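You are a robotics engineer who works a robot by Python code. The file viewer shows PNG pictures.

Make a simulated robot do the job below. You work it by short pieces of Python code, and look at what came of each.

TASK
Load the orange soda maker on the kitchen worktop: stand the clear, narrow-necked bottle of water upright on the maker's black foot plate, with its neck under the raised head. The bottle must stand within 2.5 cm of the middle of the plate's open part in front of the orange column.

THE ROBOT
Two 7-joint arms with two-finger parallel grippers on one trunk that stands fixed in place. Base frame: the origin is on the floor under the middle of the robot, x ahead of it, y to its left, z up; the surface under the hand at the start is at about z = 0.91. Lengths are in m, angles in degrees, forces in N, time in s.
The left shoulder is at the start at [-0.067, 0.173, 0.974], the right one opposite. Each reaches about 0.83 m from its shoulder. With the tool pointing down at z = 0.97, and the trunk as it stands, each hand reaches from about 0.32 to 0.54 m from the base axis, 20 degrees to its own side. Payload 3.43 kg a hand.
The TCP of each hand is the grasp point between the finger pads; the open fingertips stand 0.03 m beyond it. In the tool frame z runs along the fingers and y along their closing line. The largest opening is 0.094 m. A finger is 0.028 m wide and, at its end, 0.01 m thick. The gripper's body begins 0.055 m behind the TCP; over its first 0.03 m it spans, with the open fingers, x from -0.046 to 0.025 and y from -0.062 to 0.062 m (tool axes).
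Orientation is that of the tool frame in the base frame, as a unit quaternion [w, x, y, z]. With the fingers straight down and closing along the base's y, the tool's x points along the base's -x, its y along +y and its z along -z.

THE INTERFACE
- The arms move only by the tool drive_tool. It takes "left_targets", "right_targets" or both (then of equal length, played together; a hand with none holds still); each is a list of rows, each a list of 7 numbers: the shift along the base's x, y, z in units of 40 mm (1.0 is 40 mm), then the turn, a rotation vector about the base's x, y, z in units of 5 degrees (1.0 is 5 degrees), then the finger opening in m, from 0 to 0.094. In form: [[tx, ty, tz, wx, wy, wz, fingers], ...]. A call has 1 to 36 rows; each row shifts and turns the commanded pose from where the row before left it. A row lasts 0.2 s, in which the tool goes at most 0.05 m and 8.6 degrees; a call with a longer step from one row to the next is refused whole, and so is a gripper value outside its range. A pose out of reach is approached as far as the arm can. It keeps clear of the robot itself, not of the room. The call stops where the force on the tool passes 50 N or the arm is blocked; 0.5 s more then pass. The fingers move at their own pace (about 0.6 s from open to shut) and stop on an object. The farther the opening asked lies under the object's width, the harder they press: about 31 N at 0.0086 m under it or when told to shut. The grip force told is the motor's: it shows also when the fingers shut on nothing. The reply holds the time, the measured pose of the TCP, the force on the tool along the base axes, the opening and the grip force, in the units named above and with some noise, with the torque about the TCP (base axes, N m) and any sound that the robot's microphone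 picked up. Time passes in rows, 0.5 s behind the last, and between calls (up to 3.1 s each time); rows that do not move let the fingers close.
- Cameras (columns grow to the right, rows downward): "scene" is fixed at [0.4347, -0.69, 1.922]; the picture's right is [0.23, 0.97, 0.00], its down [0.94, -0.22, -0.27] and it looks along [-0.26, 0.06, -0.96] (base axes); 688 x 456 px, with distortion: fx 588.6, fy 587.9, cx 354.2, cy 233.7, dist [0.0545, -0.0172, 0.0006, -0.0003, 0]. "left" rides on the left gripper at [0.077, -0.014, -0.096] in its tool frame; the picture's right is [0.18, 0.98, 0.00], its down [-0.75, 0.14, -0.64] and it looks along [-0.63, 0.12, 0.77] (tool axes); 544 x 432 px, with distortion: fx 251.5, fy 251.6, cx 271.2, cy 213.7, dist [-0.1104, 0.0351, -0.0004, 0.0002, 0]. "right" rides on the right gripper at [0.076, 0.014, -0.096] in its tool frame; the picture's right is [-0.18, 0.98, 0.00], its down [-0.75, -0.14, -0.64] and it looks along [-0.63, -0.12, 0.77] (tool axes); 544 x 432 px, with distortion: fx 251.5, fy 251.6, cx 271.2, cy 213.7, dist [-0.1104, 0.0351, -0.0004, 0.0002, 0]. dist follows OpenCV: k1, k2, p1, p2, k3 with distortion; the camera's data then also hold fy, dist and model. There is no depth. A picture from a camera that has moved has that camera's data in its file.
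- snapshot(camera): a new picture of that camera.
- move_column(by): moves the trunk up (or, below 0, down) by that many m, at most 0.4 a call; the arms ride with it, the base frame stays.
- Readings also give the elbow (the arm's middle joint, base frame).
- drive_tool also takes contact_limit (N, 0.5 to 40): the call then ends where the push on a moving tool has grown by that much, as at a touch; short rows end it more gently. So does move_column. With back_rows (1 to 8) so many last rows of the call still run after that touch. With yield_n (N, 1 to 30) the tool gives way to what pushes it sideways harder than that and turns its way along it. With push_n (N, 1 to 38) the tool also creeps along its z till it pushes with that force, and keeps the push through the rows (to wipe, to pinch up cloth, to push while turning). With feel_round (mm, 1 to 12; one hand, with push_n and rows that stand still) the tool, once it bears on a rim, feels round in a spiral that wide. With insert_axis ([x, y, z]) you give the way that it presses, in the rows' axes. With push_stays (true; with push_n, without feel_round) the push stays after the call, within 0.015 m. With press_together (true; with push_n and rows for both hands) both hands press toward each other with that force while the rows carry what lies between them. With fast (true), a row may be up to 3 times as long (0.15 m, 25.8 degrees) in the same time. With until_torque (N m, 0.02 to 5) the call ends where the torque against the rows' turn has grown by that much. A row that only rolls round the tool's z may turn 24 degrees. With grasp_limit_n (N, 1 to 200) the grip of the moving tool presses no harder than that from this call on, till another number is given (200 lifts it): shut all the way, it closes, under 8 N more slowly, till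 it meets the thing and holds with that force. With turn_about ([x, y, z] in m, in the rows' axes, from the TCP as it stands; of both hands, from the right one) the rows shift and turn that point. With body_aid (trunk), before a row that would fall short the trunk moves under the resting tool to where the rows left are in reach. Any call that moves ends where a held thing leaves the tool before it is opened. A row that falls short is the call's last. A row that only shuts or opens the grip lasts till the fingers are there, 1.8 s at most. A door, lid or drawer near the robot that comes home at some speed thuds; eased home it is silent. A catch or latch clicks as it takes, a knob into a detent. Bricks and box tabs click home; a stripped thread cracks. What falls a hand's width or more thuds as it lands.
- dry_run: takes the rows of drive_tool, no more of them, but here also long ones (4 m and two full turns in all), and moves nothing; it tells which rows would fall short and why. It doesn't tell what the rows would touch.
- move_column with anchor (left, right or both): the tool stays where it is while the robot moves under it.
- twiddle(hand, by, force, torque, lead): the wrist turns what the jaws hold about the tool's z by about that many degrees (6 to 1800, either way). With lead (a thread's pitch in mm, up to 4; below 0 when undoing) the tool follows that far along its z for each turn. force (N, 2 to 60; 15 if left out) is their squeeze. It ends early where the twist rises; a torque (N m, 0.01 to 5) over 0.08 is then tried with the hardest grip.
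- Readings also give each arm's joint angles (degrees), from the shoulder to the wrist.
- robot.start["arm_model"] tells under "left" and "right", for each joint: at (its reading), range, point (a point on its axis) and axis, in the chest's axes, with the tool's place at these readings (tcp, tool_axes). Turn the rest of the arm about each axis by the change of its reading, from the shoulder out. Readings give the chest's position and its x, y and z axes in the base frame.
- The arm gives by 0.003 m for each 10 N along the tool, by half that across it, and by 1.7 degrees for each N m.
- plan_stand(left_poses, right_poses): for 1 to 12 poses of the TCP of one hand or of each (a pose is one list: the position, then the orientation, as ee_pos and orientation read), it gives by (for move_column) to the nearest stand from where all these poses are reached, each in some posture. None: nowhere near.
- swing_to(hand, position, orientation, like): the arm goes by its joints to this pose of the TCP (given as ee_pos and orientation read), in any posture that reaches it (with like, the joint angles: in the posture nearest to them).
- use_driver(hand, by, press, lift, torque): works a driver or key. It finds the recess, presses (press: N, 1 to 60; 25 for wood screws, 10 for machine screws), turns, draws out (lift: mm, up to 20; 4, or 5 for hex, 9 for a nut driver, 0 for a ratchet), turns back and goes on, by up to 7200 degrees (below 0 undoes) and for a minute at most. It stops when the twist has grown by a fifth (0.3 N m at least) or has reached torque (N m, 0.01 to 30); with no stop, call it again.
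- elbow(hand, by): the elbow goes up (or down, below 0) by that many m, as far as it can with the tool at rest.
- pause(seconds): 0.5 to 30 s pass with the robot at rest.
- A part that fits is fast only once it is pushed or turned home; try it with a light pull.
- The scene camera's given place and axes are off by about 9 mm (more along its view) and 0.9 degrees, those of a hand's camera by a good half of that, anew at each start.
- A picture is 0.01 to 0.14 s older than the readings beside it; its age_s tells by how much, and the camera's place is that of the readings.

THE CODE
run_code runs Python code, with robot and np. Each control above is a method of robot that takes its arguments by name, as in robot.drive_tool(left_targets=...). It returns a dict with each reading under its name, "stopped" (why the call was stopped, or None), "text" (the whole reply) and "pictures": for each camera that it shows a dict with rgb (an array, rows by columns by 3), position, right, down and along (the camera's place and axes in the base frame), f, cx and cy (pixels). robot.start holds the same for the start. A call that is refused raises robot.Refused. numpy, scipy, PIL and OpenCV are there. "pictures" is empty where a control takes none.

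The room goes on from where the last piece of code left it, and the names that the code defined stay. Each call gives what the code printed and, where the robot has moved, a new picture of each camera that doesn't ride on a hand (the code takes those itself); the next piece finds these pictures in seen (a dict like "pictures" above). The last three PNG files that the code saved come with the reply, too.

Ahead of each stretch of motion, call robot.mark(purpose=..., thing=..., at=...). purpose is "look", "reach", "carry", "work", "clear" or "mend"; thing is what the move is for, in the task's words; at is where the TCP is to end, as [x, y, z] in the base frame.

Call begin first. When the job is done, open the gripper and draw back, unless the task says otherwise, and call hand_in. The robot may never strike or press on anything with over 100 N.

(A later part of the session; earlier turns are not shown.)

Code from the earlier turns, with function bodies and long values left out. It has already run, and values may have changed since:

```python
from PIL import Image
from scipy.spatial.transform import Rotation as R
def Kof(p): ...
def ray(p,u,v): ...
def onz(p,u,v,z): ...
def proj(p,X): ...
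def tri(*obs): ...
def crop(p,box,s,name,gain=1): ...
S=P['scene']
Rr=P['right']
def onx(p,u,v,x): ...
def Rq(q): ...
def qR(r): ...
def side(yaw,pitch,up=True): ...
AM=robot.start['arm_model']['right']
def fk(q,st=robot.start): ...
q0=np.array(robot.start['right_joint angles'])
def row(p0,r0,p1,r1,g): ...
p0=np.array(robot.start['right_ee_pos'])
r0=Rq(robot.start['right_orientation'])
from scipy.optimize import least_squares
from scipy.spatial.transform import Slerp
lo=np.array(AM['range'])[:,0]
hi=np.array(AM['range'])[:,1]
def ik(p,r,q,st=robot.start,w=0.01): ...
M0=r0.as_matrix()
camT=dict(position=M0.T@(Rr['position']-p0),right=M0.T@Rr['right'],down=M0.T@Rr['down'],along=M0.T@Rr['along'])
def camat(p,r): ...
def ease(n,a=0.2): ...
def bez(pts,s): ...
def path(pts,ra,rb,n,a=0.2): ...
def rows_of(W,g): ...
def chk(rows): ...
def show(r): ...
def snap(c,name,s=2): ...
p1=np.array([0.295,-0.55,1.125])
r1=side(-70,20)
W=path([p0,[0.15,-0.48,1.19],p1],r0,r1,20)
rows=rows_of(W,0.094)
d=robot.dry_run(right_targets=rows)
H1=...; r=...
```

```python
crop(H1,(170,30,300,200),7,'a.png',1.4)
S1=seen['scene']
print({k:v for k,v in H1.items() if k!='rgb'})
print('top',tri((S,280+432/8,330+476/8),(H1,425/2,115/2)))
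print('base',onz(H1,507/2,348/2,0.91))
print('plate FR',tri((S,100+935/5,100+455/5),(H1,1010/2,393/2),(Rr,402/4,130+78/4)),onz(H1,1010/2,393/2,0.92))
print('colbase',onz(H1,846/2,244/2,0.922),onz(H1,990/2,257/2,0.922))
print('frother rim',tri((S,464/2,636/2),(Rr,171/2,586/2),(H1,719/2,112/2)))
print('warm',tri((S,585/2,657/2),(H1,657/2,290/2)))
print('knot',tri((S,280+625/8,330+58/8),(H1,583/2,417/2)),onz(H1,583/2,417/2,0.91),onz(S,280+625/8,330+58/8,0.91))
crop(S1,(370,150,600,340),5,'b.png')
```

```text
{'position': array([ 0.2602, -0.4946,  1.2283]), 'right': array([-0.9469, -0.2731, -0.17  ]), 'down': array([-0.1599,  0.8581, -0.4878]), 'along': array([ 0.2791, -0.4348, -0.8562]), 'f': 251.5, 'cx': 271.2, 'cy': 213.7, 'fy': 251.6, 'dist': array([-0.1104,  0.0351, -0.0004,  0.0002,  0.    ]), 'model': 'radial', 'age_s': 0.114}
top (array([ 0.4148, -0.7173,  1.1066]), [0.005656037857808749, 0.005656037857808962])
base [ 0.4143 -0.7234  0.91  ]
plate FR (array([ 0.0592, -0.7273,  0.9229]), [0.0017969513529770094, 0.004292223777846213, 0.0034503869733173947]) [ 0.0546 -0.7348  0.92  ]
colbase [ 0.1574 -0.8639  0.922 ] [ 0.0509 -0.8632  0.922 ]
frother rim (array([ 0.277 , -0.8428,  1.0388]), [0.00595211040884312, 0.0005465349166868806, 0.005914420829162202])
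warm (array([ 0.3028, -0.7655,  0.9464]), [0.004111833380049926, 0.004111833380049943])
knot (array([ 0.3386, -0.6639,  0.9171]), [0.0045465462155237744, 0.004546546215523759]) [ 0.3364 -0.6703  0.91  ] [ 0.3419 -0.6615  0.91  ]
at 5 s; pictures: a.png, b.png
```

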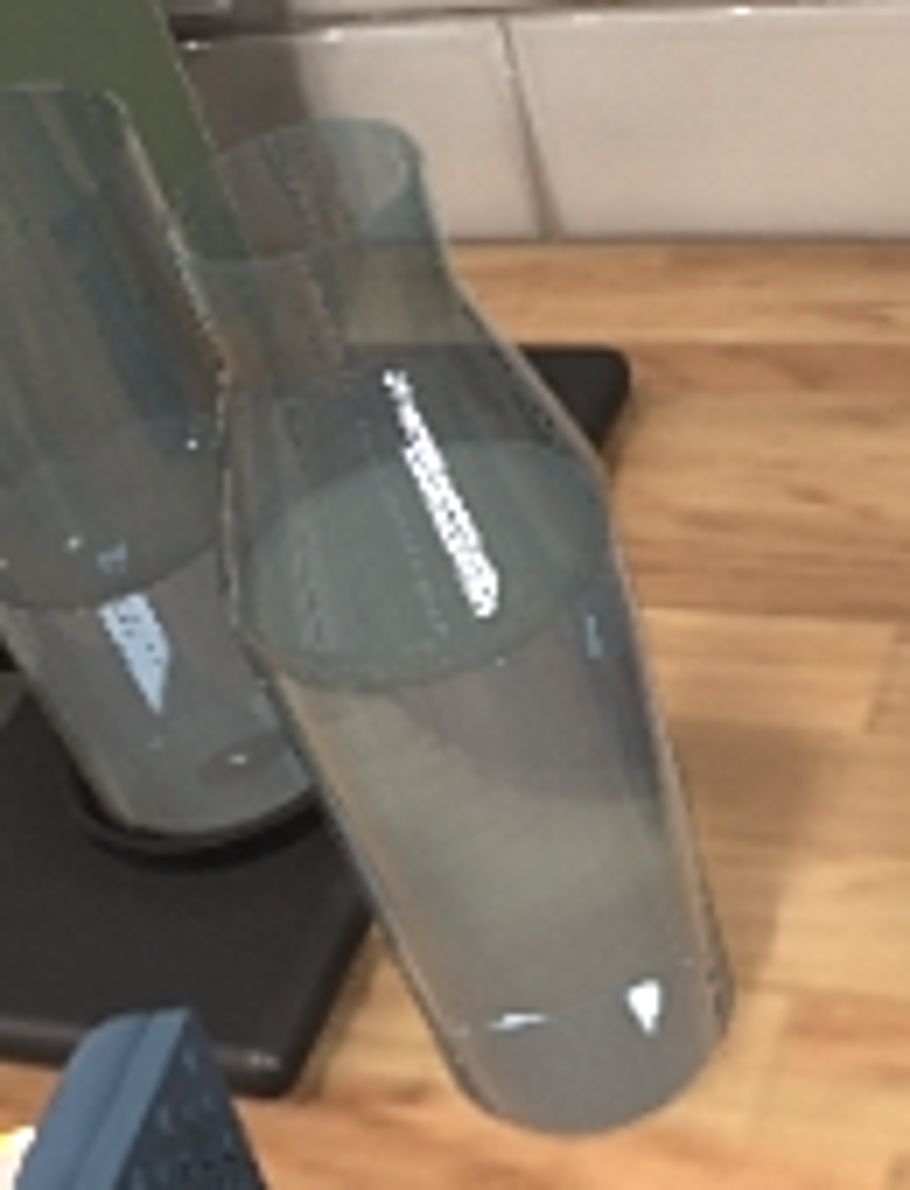

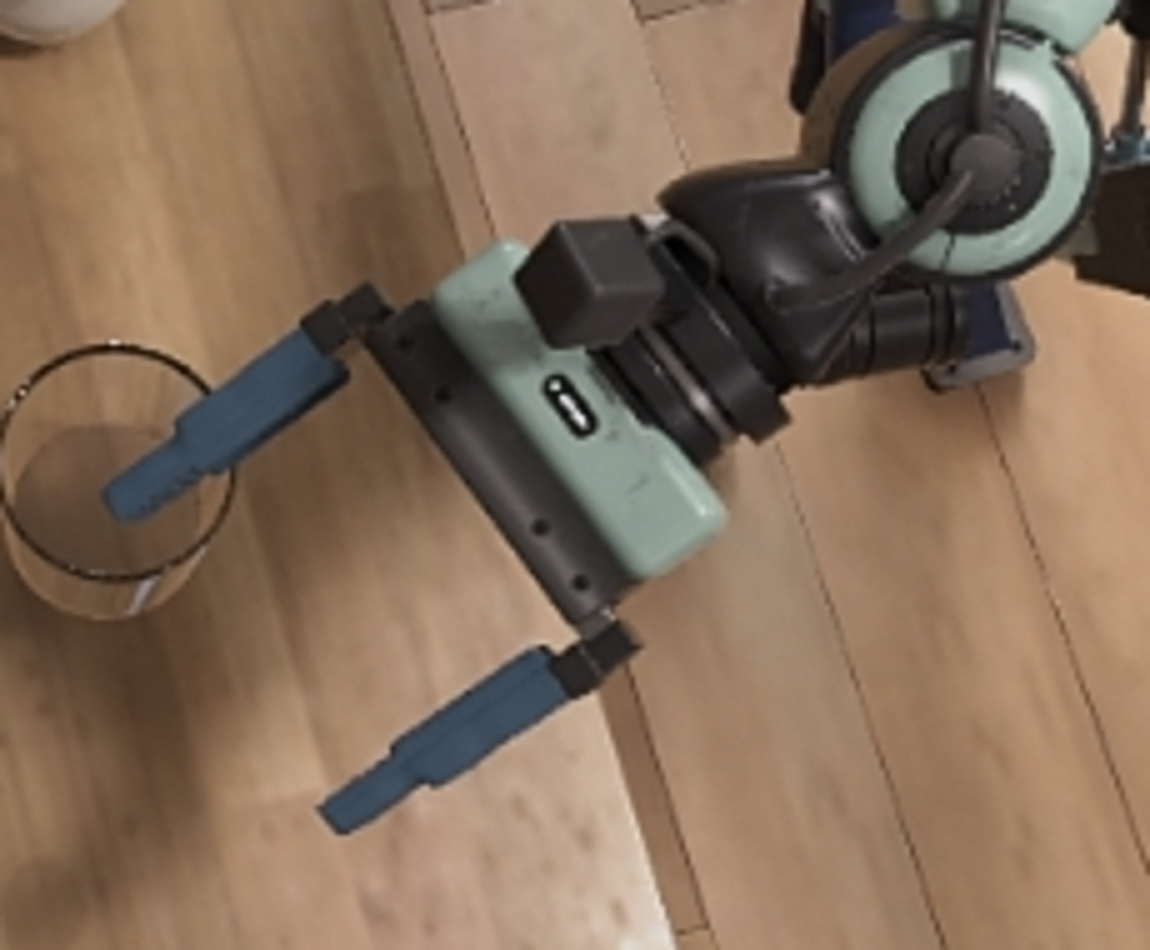

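```python
st1=r
pT1=np.array(r['right_ee_pos']); rT1=Rq(r['right_orientation'])
def adjS(p,x):
    c=dict(p); Rm=R.from_rotvec(x[3:6]).as_matrix(); c['position']=p['position']+x[:3]
    for k in ['right','down','along']: c[k]=Rm@p[k]
    return c
def adjH(p,x):
    c=dict(p); B=np.stack([p['right'],p['down'],p['along']],1); B2=B@R.from_rotvec(x[3:6]).as_matrix()
    c['position']=p['position']+B@x[:3]; c['right'],c['down'],c['along']=B2.T; return c
b5=lambda u,v:(100+u/5,100+v/5); c4=lambda u,v:(u/4,130+v/4); h2=lambda u,v:(u/2,v/2); s5=lambda u,v:(370+u/5,150+v/5)
OB={'plateFR':dict(S=b5(935,455),R=c4(402,78),H=h2(1010,393)),
'plateFL':dict(S=b5(1003,750),R=c4(535,295)),
'stain':dict(S=b5(1133,705),R=c4(626,254),z=0.91),
'knot':dict(S=b5(832,838),R=c4(449,324),H=h2(806,307),z=0.91),
'knot2':dict(S=(280+625/8,330+58/8),H=h2(583,417),z=0.91),
'spout':dict(S=h2(764,286),R=h2(368,291)),
'frim':dict(S=h2(464,636),R=h2(171,586),H=h2(719,112)),
'cold':dict(S=h2(571,596),R=c4(527,455),H=h2(727,296)),
'warm':dict(S=h2(585,657),H=h2(657,290)),
'btop':dict(S=(280+432/8,330+476/8),H=(170+295/7,30+192/7)),
'plateBL':dict(S=b5(325,905),H=h2(831,169)),
}
names=list(OB)
cams0=dict(S=S,R=Rr,H=H1)
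X0=np.array([tri(*[(cams0[k],*v) for k,v in OB[n].items() if k!='z'])[0] for n in names])
def res(x):
    cs=dict(S=adjS(S,x[:6]),R=adjH(Rr,x[6:12]),H=adjH(H1,x[6:12]))
    w,zt,sx,sz,y1,y2,tz=x[12:19]; X=x[19:].reshape(-1,3); out=[]
    out+=list(x[:3]/0.007)+list(x[3:6]/np.radians(0.6))+list(x[6:9]/0.0035)+list(x[9:12]/np.radians(0.4))
    out+=[(zt-0.03)/0.001,(sx-0.022)/0.005,(tz-0.91)/0.004]
    for n,Xi in zip(names,X):
        for k,v in OB[n].items():
            if k=='z': out.append((Xi[2]-tz)/0.0005)
            else: out+=list((proj(cs[k],Xi)[0]+0.5-v)/1.0)
    T=[((w,-0.047,zt),h2(394,349),s5(318,809)),((-w,-0.047,zt),h2(425,420),None),((w,0.047,zt),h2(735,296),s5(112,503)),((-w,0.047,zt),h2(729,378),s5(128,521)),
       ((sx,-y1,sz),h2(271,641),s5(581,582)),((sx,-y2,sz),h2(393,634),s5(541,527)),((sx,y2,sz),h2(745,602),s5(443,394)),((sx,y1,sz),h2(897,583),s5(405,343))]
    for t,h,s in T:
        Xw=pT1+rT1.apply(t); out+=list((proj(cs['H'],Xw)[0]+0.5-h)/1.0)
        if s: out+=list((proj(cs['S'],Xw)[0]+0.5-s)/0.7)
    return np.array(out)
x0=np.r_[np.zeros(12),0.012,0.03,0.022,-0.06,0.05,0.03,0.91,X0.ravel()]
sol=least_squares(res,x0,loss='soft_l1',x_scale=0.01); xs=sol.x
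print(xs[:3],np.degrees(xs[3:6]),xs[6:9],np.degrees(xs[9:12]),xs[12:19]); print(sol.fun.round(1))
for n,Xi in zip(names,xs[19:].reshape(-1,3)): print(n,Xi)
Sc=adjS(S,xs[:6]); H1c=adjH(H1,xs[6:12])
```

```text
[-0.0065  0.0048 -0.0035] [-0.5345 -0.3522 -0.4301] [-0.0071 -0.003   0.0009] [-0.6012  0.4372 -0.325 ] [ 0.0134  0.0296  0.0243 -0.0625  0.0388  0.0213  0.9137]
[-0.9  0.7 -0.5 -0.9 -0.6 -0.7 -2.  -0.9  0.2 -1.5  1.1 -0.8 -0.4  0.5
  0.9 -0.4 -0.2 -0.8  0.9 -0.2  3.  -0.2 -0.1  0.3  0.1 -0.1 -0.   0.1
 -0.   0.  -0.3  1.3 -0.2  0.6  1.   1.8  0.1 -0.4 -0.2 -0.3  0.3  0.
  1.6  0.4 -0.8 -0.2 -0.5 -0.9  1.  -0.5 -0.6 -0.5 -0.1  0.2  0.8 -0.1
  0.4 -0.3 -0.  -0.  -0.   0.  -0.5 -0.4 -0.5  0.2  0.1  0.7  0.7  0.
  0.3 -0.3 -0.3 -1.4 -0.2 -0.1 -0.7 -0.2  2.1  4.5 -0.4 -0.3  3.7  0.1
 -0.1  0.  -0.2 -0.1  0.2  0.1 -0.3 -0.1  0.3  0.   0.1  0.2 -0.1 -0.1
 -0.1 -0.3]
plateFR [ 0.0609 -0.7294  0.9234]
plateFL [ 0.1731 -0.7285  0.9242]
stain [ 0.1655 -0.6808  0.9137]
knot [ 0.1896 -0.7941  0.9137]
knot2 [ 0.341  -0.6668  0.9137]
spout [ 0.0485 -0.551   1.0071]
frim [ 0.2789 -0.8445  1.0392]
cold [ 0.2535 -0.7691  0.946 ]
warm [ 0.3049 -0.768   0.9448]
btop [ 0.4164 -0.7177  1.1072]
plateBL [ 0.1727 -0.9644  0.9231]
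at 5 s; pictures: none, as the robot has not moved
```

```python
from PIL import ImageDraw
def circ(c,z,rad,n=48):
    a=np.linspace(0,2*np.pi,n); return np.stack([c[0]+rad*np.cos(a),c[1]+rad*np.sin(a),np.full(n,z)],1)
def overlay(p,curves,box,s,name,gain=1.2):
    a=np.clip(p['rgb'].astype(float)*gain,0,255).astype(np.uint8)
    im=Image.fromarray(a).crop(box); im=im.resize((im.width*s,im.height*s),Image.BICUBIC); dr=ImageDraw.Draw(im)
    for c in curves:
        uv=(proj(p,c)+0.5-np.array(box[:2]))*s; dr.line([tuple(x) for x in uv],fill=(255,0,0),width=1)
    im.save(name)
B=np.array([0.4165,-0.7177])
cv=[circ(B,0.913,0.035),circ(B,1.033,0.035),circ(B,1.085,0.0195),circ(B,1.107,0.0195)]
overlay(H1c,cv,(170,30,300,200),6,'a.png')
mug=onz(Sc,864/2,780/2,1.0); gl=onz(Sc,786/2,484/2,1.0); print(mug,gl)
Rc=adjH(Rr,xs[6:12])
cv2_=cv+[circ(mug,1.0,0.041),circ(gl,1.0,0.039)]
overlay(Sc,cv2_,(280,190,500,456),4,'b.png')
overlay(H1c,cv2_,(80,150,420,300),4,'c.png')
print('mug handle',tri((Sc,839/2,692/2),(H1c,476/2,490/2)))
```

```text
[ 0.4516 -0.578   1.    ] [ 0.2161 -0.577   1.    ]
mug handle (array([ 0.3808, -0.5773,  0.9636]), [0.0032773006064198765, 0.0032773006064199125])
at 5 s; pictures: a.png, b.png, c.png
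```

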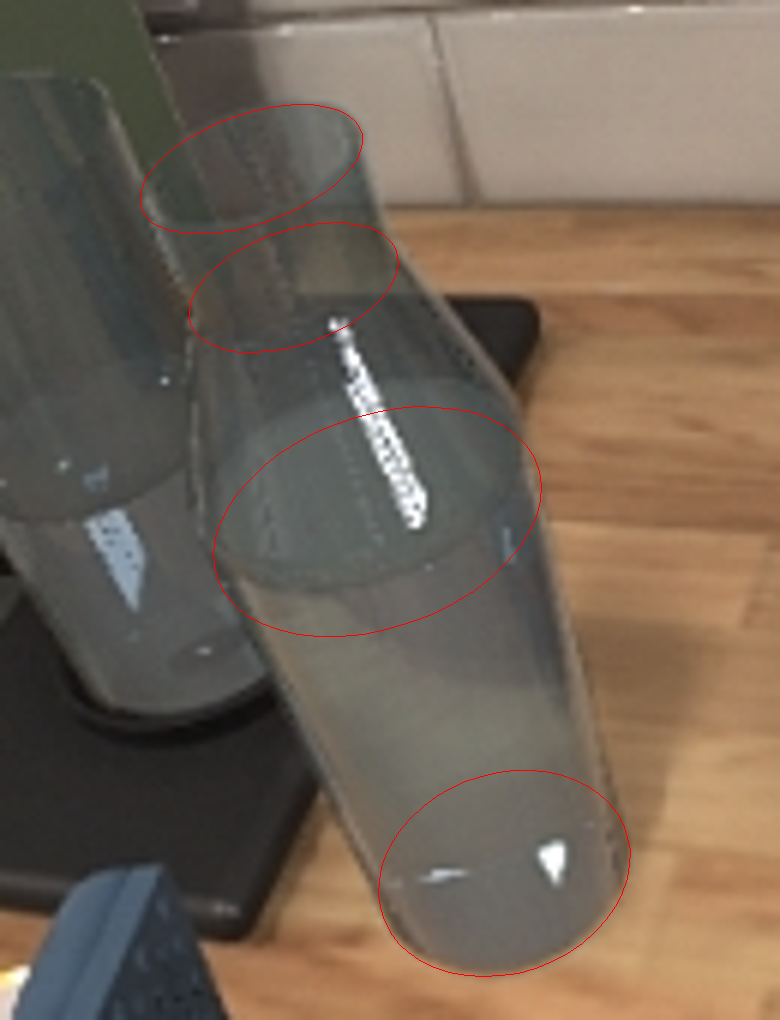

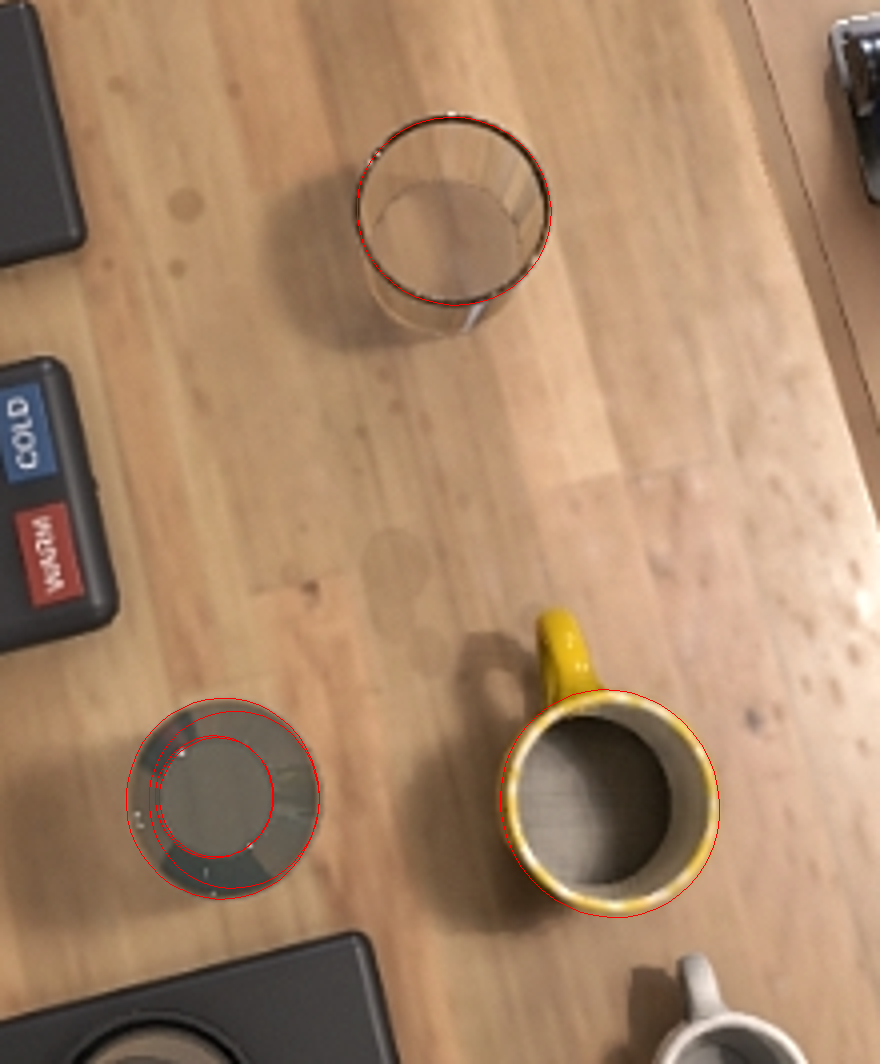

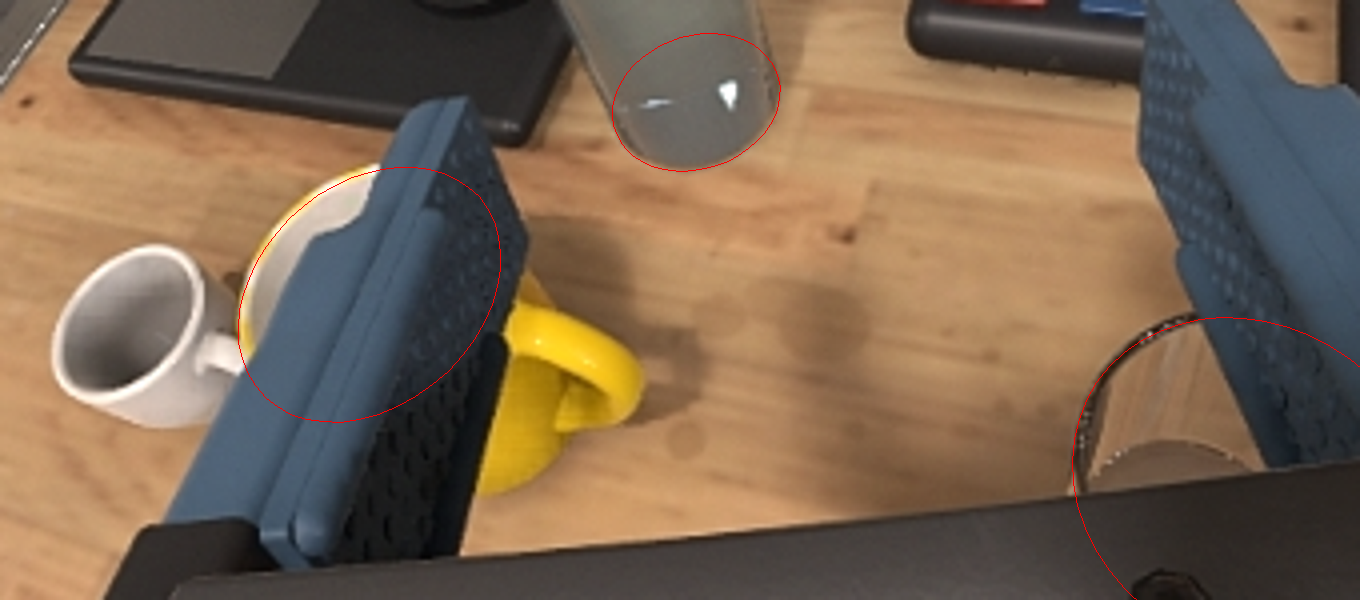

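```python
p2=np.array([B[0],B[1],1.02]); r2=side(-53,20)
back=np.array([-np.cos(np.radians(-53)),-np.sin(np.radians(-53)),0])
pts=[p1,p2+back*0.11+[0,0,0.05],p2]
sl=Slerp([0,1],R.concatenate([r1,r2]))
sm=lambda t:(lambda u:1-(1-u)**2)(min(1,max(0,t)))
W=[(bez(pts,s),sl(sm(s/0.65))) for s in ease(16,0.3)]
rows=rows_of(W,0.094); chk(rows)
d=robot.dry_run(right_targets=rows); print(d['text'])
if 'every row is in reach' in d['text']:
    robot.mark(purpose='reach',thing='clear narrow-necked bottle of water',at=p2.tolist())
    r=robot.drive_tool(right_targets=rows); show(r)
    H2=snap('right','r2.png'); H2c=adjH(H2,xs[6:12])
    overlay(H2c,[circ(B,0.913,0.035),circ(B,1.0,0.035),circ(B,1.043,0.035),circ(B,1.107,0.0195)],(100,0,450,300),3,'a.png')
```

```text
16 max step 0.018942826033491195 2.8462869525321413
every row is in reach
{'stopped': None, 't': 8.3, 'right_ee_pos': [0.4169, -0.7182, 1.0187], 'right_orientation': [0.257, 0.733, -0.367, 0.512], 'right_ft_force': [0.4, 0.1, 0.5], 'right_torque': [0.03, 0.01, 0.01], 'right_grip_width': 0.0939, 'right_finger_force': 0.1, 'right_joint angles': [53.4, 24.6, 18.2, 69.8, -113.5, 16.6, -78.5], 'right_elbow': [0.0734, -0.3881, 1.1754], "right joints allow a turn about the tool's z of": [320.0, -160.0], 'chest position': [-0.0968, 0.0009, 0.9791]}
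at 8 s; pictures: scene, r2.png, a.png
```

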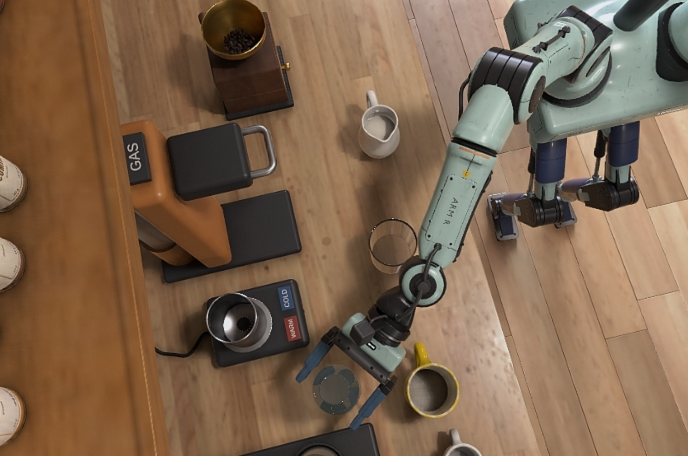

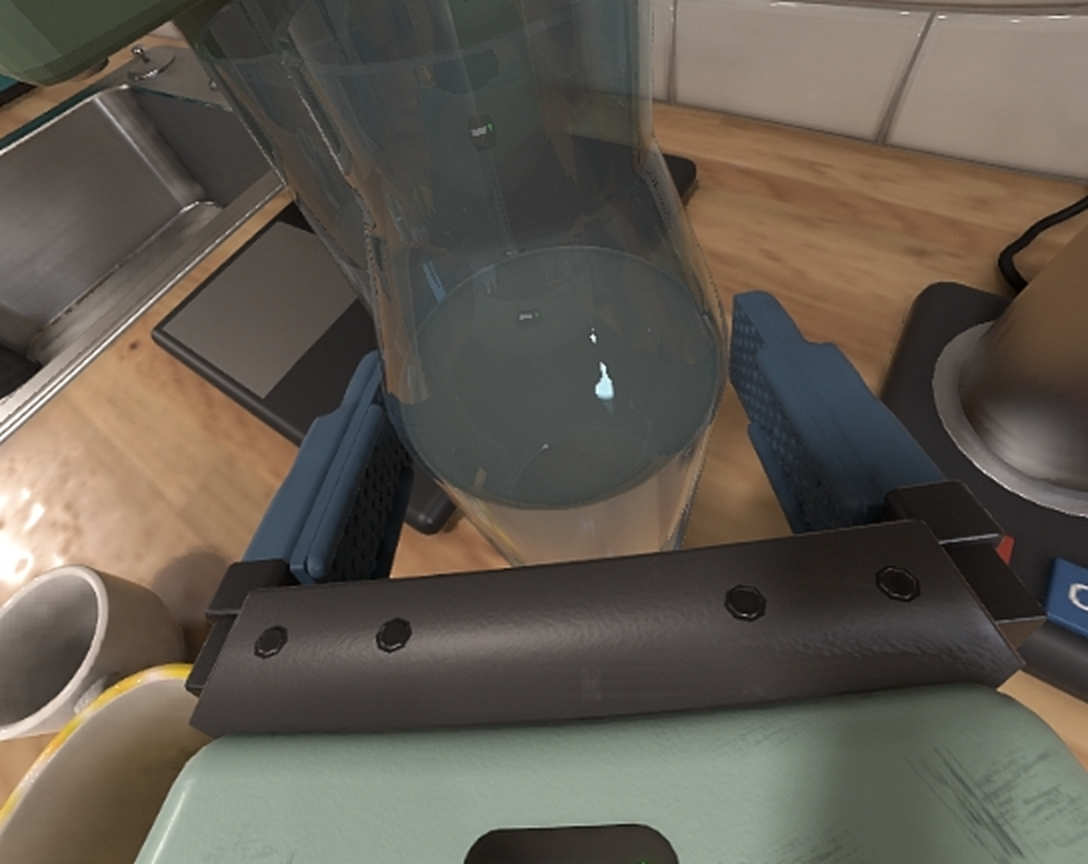

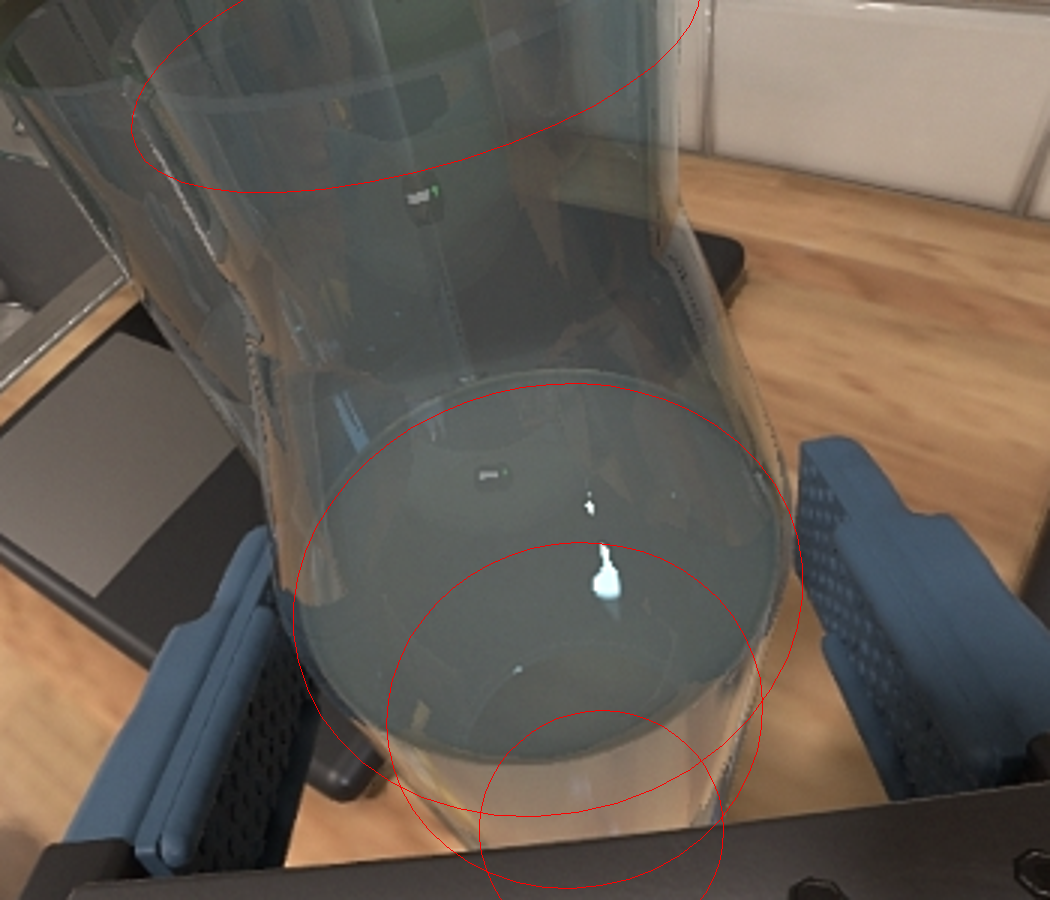

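```python
robot.mark(purpose='reach',thing='clear narrow-necked bottle of water',at=p2.tolist())
r=robot.drive_tool(right_targets=[[0,0,0,0,0,0,0.0]],grasp_limit_n=30); show(r)
stG=r
H3=snap('right','r3.png')
```

```text
{'stopped': None, 't': 9.2, 'right_ee_pos': [0.417, -0.7181, 1.0187], 'right_orientation': [0.257, 0.733, -0.367, 0.512], 'right_ft_force': [0.1, -0.5, -0.3], 'right_mean force': [0.14, 0.21, 0.04], 'right_torque': [0.02, 0.0, 0.02], 'right_grip_width': 0.0724, 'right_finger_force': 31.8, 'right_joint angles': [53.4, 24.6, 18.1, 69.8, -113.5, 16.6, -78.4], 'right_elbow': [0.0734, -0.3881, 1.1754], "right joints allow a turn about the tool's z of": [320.0, -160.0], 'chest position': [-0.0969, 0.0009, 0.9791]}
at 9 s; pictures: scene, r3.png
```

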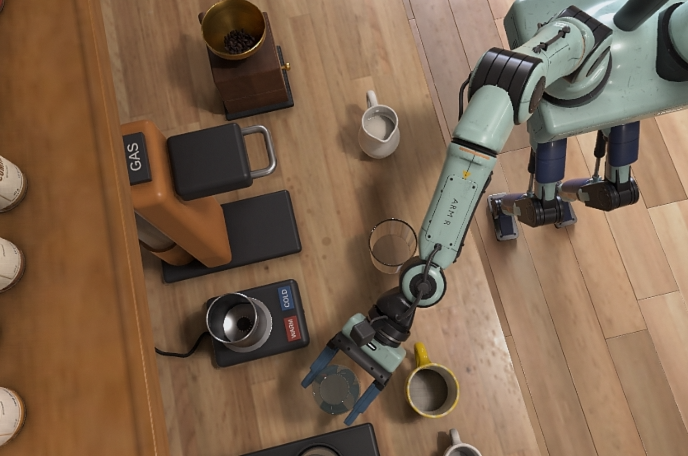

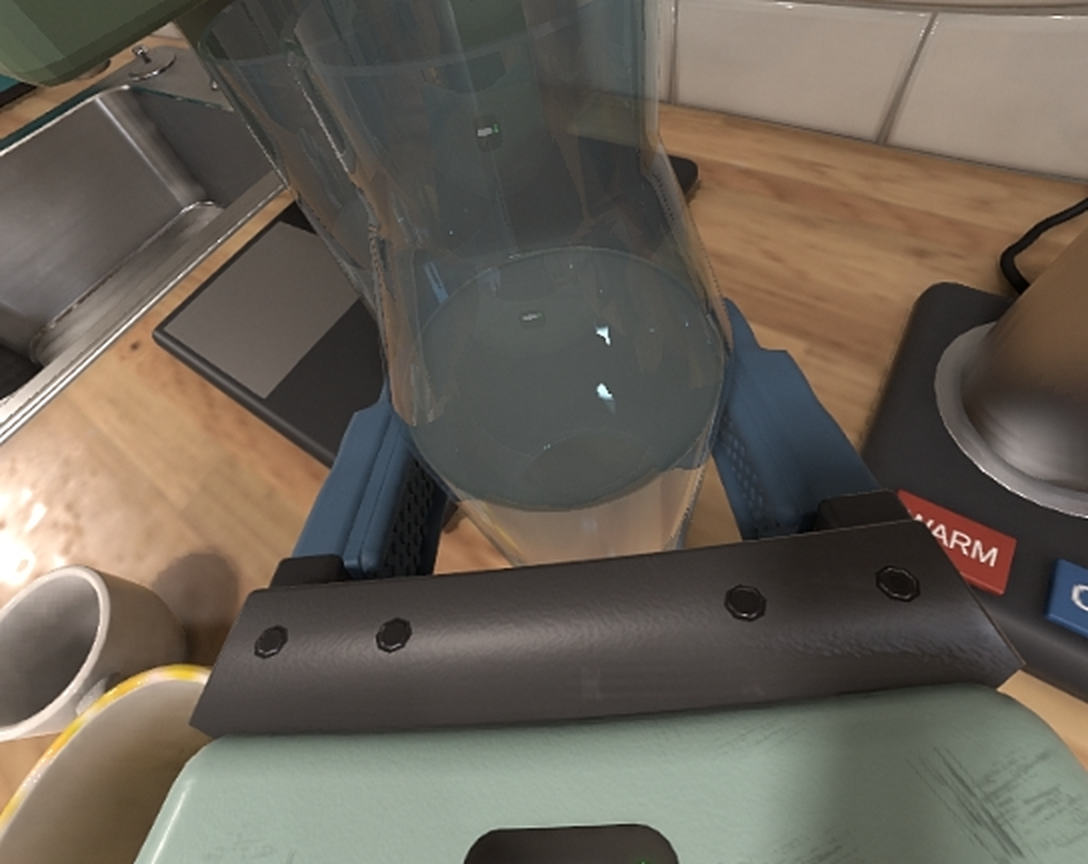

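```python
from scipy.interpolate import BSpline
def bsp(ctrl,k=3):
    ctrl=np.array(ctrl,float); n=len(ctrl); k=min(k,n-1)
    kn=np.r_[np.zeros(k),np.linspace(0,1,n-k+1),np.ones(k)]
    Pn=BSpline(kn,ctrl,k)(np.linspace(0,1,600)); L=np.r_[0,np.cumsum(np.linalg.norm(np.diff(Pn,axis=0),axis=1))]
    return lambda s:np.array([np.interp(s*L[-1],L,Pn[:,i]) for i in range(3)])
p3=np.array([0.118,-0.700,1.052]); r3=side(-88,20)
f=bsp([p2,p2+[0,0,0.03],[0.405,-0.70,1.082],[0.32,-0.688,1.085],[0.20,-0.686,1.08],[0.125,-0.682,1.066],p3])
sl=Slerp([0,1],R.concatenate([r2,r3]))
ss=lambda t:(lambda u:u*u*(3-2*u))(min(1,max(0,t)))
W=[(f(s),sl(ss((s-0.1)/0.9))) for s in ease(24,0.25)]
print(np.array([w[0] for w in W]))
rows=rows_of(W,0.0); chk(rows)
d=robot.dry_run(right_targets=rows); print(d['text'])
if 'every row is in reach' in d['text']:
    robot.mark(purpose='carry',thing='clear narrow-necked bottle of water',at=p3.tolist())
    r=robot.drive_tool(right_targets=rows); show(r)
    H4=snap('right','r4.png')
    S4=robot.snapshot(camera='scene')['pictures']['scene']; crop(S4,(150,90,420,300),4,'a.png',1.2)
```

```text
[[ 0.4165 -0.7177  1.02  ]
 [ 0.4165 -0.7176  1.0242]
 [ 0.4162 -0.7172  1.0314]
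 [ 0.4151 -0.716   1.0414]
 [ 0.4121 -0.713   1.0538]
 [ 0.4043 -0.7074  1.0668]
 [ 0.3904 -0.7013  1.076 ]
 [ 0.3736 -0.6969  1.0806]
 [ 0.3561 -0.6939  1.0828]
 [ 0.3383 -0.6917  1.0836]
 [ 0.3204 -0.6901  1.0837]
 [ 0.3025 -0.6889  1.0835]
 [ 0.2845 -0.6881  1.0831]
 [ 0.2666 -0.6874  1.0824]
 [ 0.2487 -0.6868  1.0814]
 [ 0.2308 -0.6863  1.0801]
 [ 0.2129 -0.6857  1.0786]
 [ 0.1951 -0.6851  1.0766]
 [ 0.1773 -0.6846  1.0742]
 [ 0.1596 -0.6846  1.0711]
 [ 0.144  -0.6859  1.0672]
 [ 0.1319 -0.6886  1.0629]
 [ 0.1238 -0.6927  1.0583]
 [ 0.1196 -0.697   1.0544]
 [ 0.118  -0.7     1.052 ]]
24 max step 0.0179584056906107 2.9540988929890983
every row is in reach
{'stopped': None, 't': 14.5, 'right_ee_pos': [0.1185, -0.7009, 1.051], 'right_orientation': [0.398, 0.589, -0.571, 0.411], 'right_ft_force': [0.6, -0.1, -4.9], 'right_torque': [0.02, 0.02, 0.01], 'right_grip_width': 0.0724, 'right_finger_force': 31.2, 'right_joint angles': [60.5, -6.2, 1.5, 111.6, -119.1, 30.1, -49.1], 'right_elbow': [-0.0172, -0.2834, 1.2766], "right joints allow a turn about the tool's z of": [220.0, -120.0], 'chest position': [-0.0968, 0.0005, 0.9791]}
at 14 s; pictures: scene, r4.png, a.png
```

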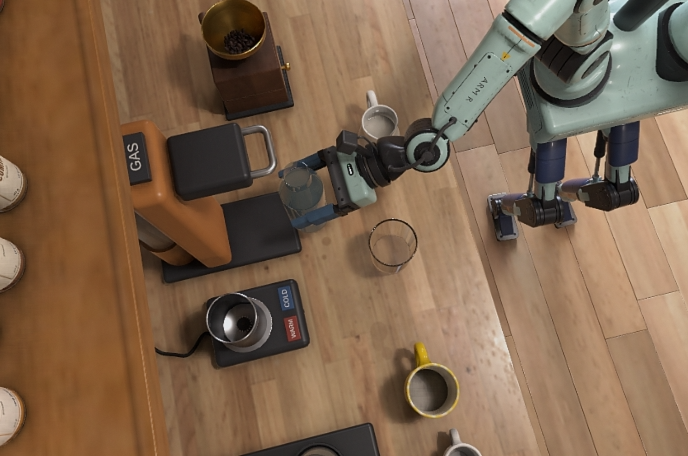

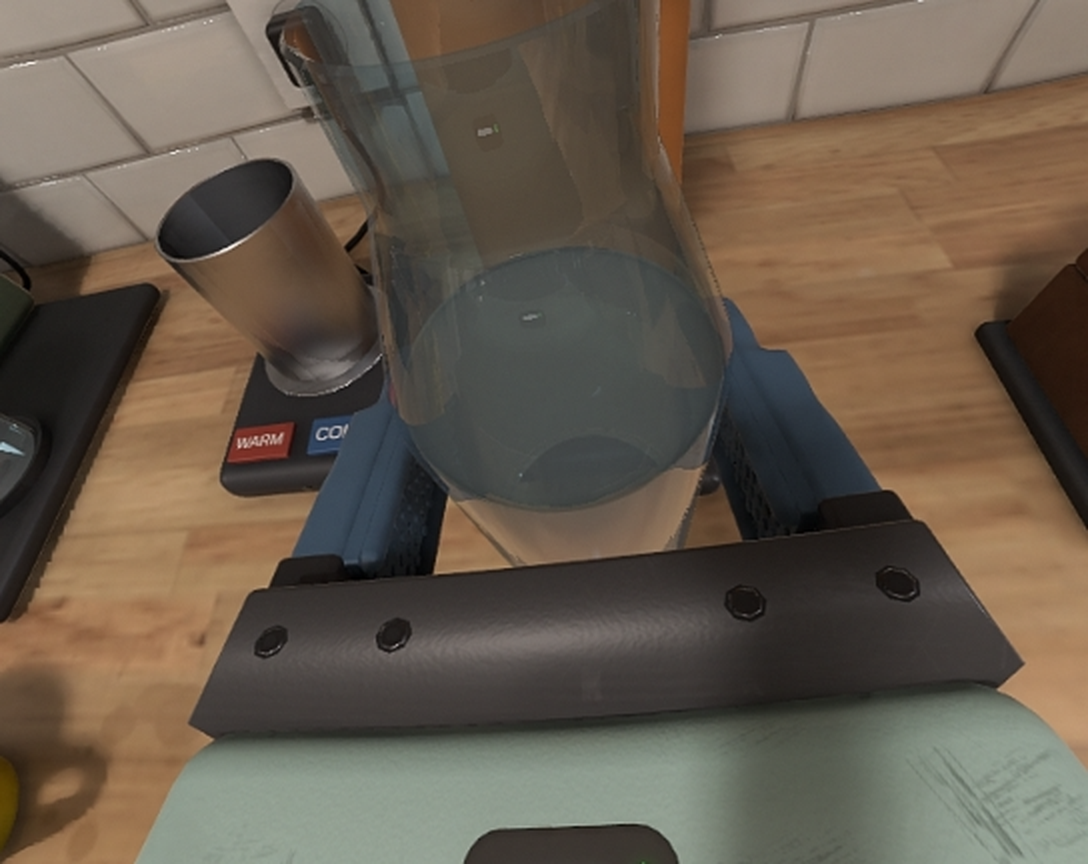

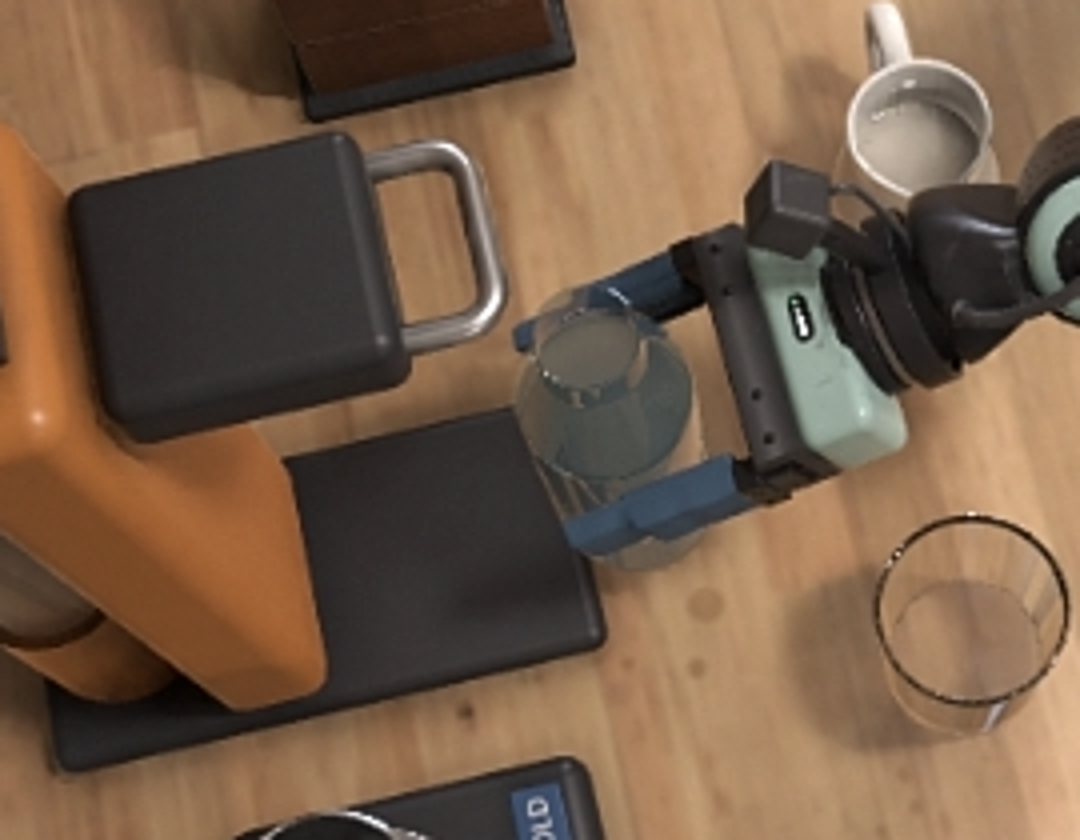

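```python
S4c=adjS(S4,xs[:6])
def rect(x0,x1,y0,y1,z): return np.array([[x0,y0,z],[x1,y0,z],[x1,y1,z],[x0,y1,z],[x0,y0,z]])
print('col',onz(Sc,*b5(658,790),0.925),onz(Sc,*b5(612,540),0.925),onz(H1c,*h2(846,244),0.925),onz(H1c,*h2(990,257),0.925),onz(H1c,*h2(920,253),0.925),onz(Rc,*c4(235,250),0.925))
pn=np.array(r['right_ee_pos'])
cv=[rect(0.056,0.176,-0.726,-0.848,0.922),circ(pn,pn[2]-0.106,0.036),circ(pn,pn[2]+0.09,0.02),rect(0.076,0.156,-0.758,-0.846,1.243),rect(0.076,0.156,-0.758,-0.846,1.195),circ([0.116,-0.79],1.135,0.02)]
overlay(S4c,cv,(150,100,380,290),5,'a.png')
overlay(H1c,cv[:1],(380,60,544,220),5,'b.png')
```

```text
col [ 0.1603 -0.8461  0.925 ] [ 0.0674 -0.8454  0.925 ] [ 0.1631 -0.8601  0.925 ] [ 0.0565 -0.8612  0.925 ] [ 0.1071 -0.8581  0.925 ] [ 0.1216 -0.8608  0.925 ]
at 14 s; pictures: a.png, b.png
```

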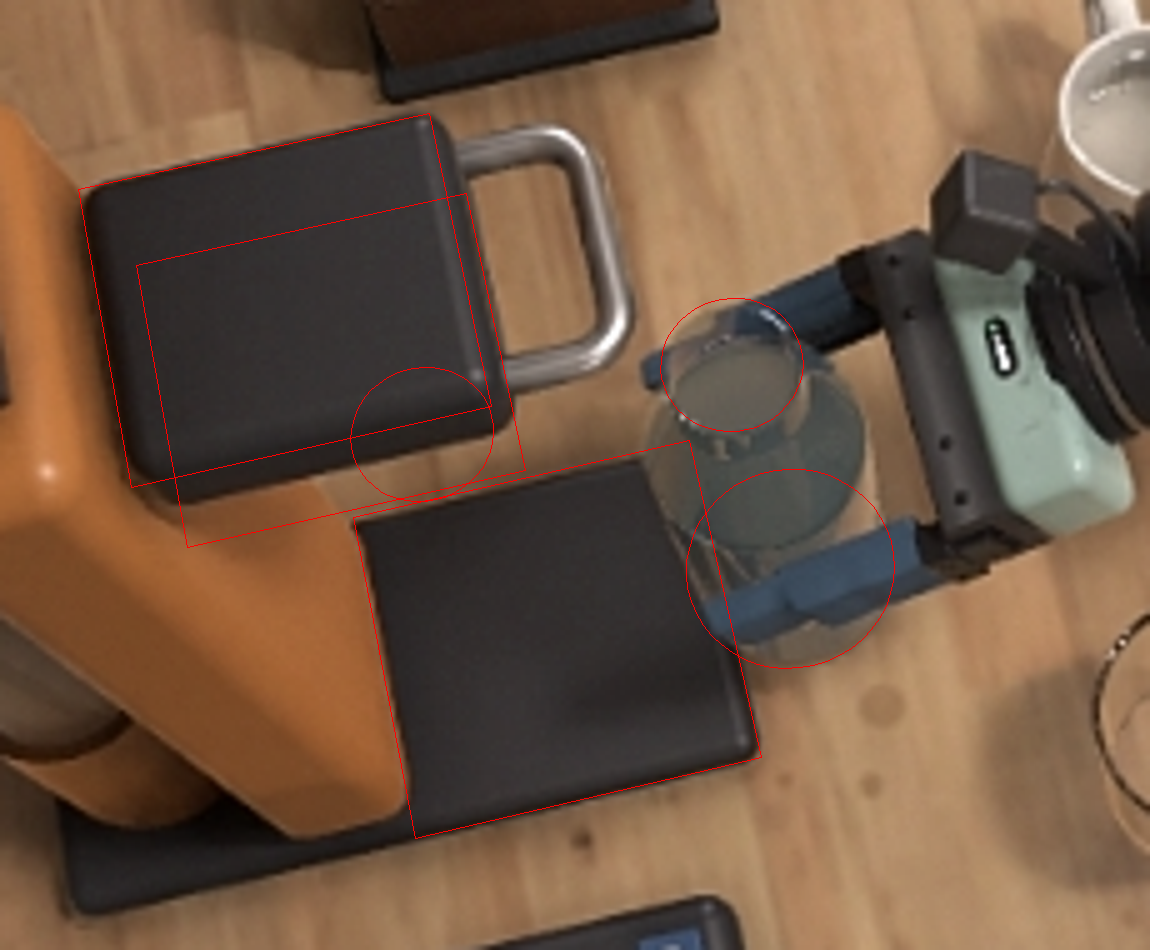

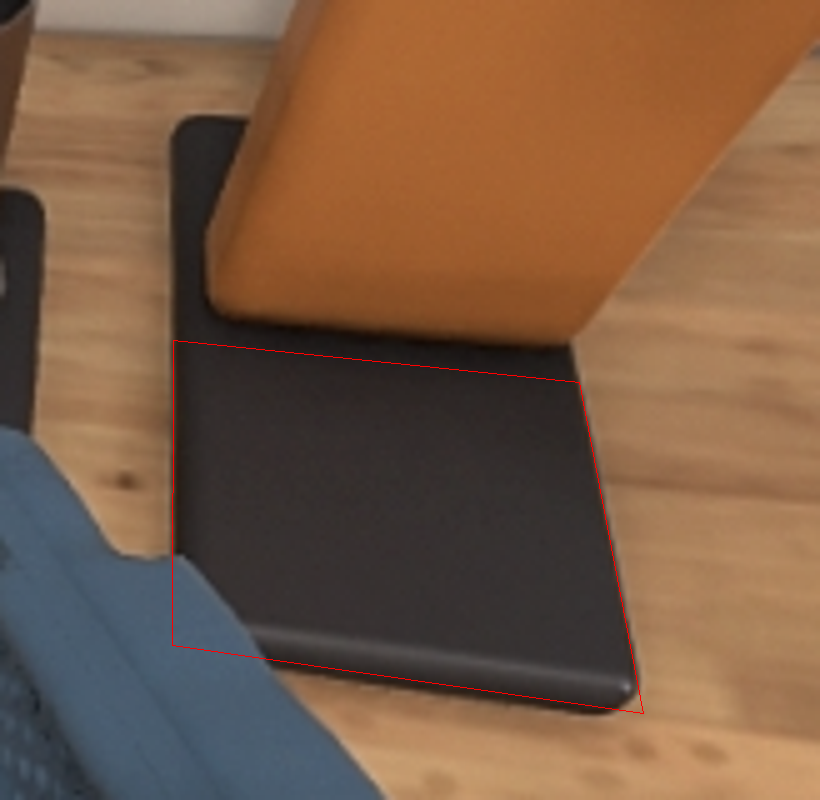

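```python
p4=np.array([0.116,-0.790,1.039])
W=path([p3,[0.117,-0.72,1.041],[0.116,-0.775,1.042],p4],r3,r3,9,0.35)
rows=rows_of(W,0.0); chk(rows)
robot.mark(purpose='carry',thing='clear narrow-necked bottle of water',at=[0.116,-0.790,1.031])
r=robot.drive_tool(right_targets=rows); show(r)
F=np.array(r['right_ft_force'])
if r['stopped'] is None and np.linalg.norm(F[:2])<2.5 and F[2]<-3:
    r=robot.drive_tool(right_targets=[[0,0,-0.04,0,0,0,0.0]]*9,contact_limit=4); show(r)
H5=snap('right','r5.png')
S5=robot.snapshot(camera='scene')['pictures']['scene']; crop(S5,(150,90,420,300),4,'a.png',1.2)
```

```text
9 max step 0.01609304202827299 0.0
{'stopped': None, 't': 17.2, 'right_ee_pos': [0.1167, -0.7906, 1.0382], 'right_orientation': [0.398, 0.589, -0.571, 0.411], 'right_ft_force': [-0.2, -0.2, -4.8], 'right_torque': [0.02, -0.01, -0.01], 'right_grip_width': 0.0724, 'right_finger_force': 30.7, 'right_joint angles': [63.1, 7.4, -3.2, 92.7, -117.7, 21.4, -52.1], 'right_elbow': [0.0061, -0.3482, 1.2378], "right joints allow a turn about the tool's z of": [230.0, -120.0], 'chest position': [-0.0968, 0.0005, 0.9791]}
{'stopped': "stopped in row 4 (right hand): the force on the tool changed by as much as was asked; the commanded pose now lies on the row's line, as far along as the tool got", 't': 18.5, 'right_ee_pos': [0.1167, -0.7905, 1.0367], 'right_orientation': [0.399, 0.588, -0.57, 0.412], 'right_ft_force': [0.1, 0.4, -1.8], 'right_torque': [-0.01, -0.02, -0.02], 'right_grip_width': 0.0724, 'right_finger_force': 31.1, 'right_joint angles': [62.9, 7.4, -3.2, 93.0, -118.2, 21.8, -51.6], 'right_elbow': [0.0092, -0.3454, 1.2372], "right joints allow a turn about the tool's z of": [220.0, -120.0], 'chest position': [-0.0969, 0.0007, 0.979]}
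at 18 s; pictures: scene, r5.png, a.png
```

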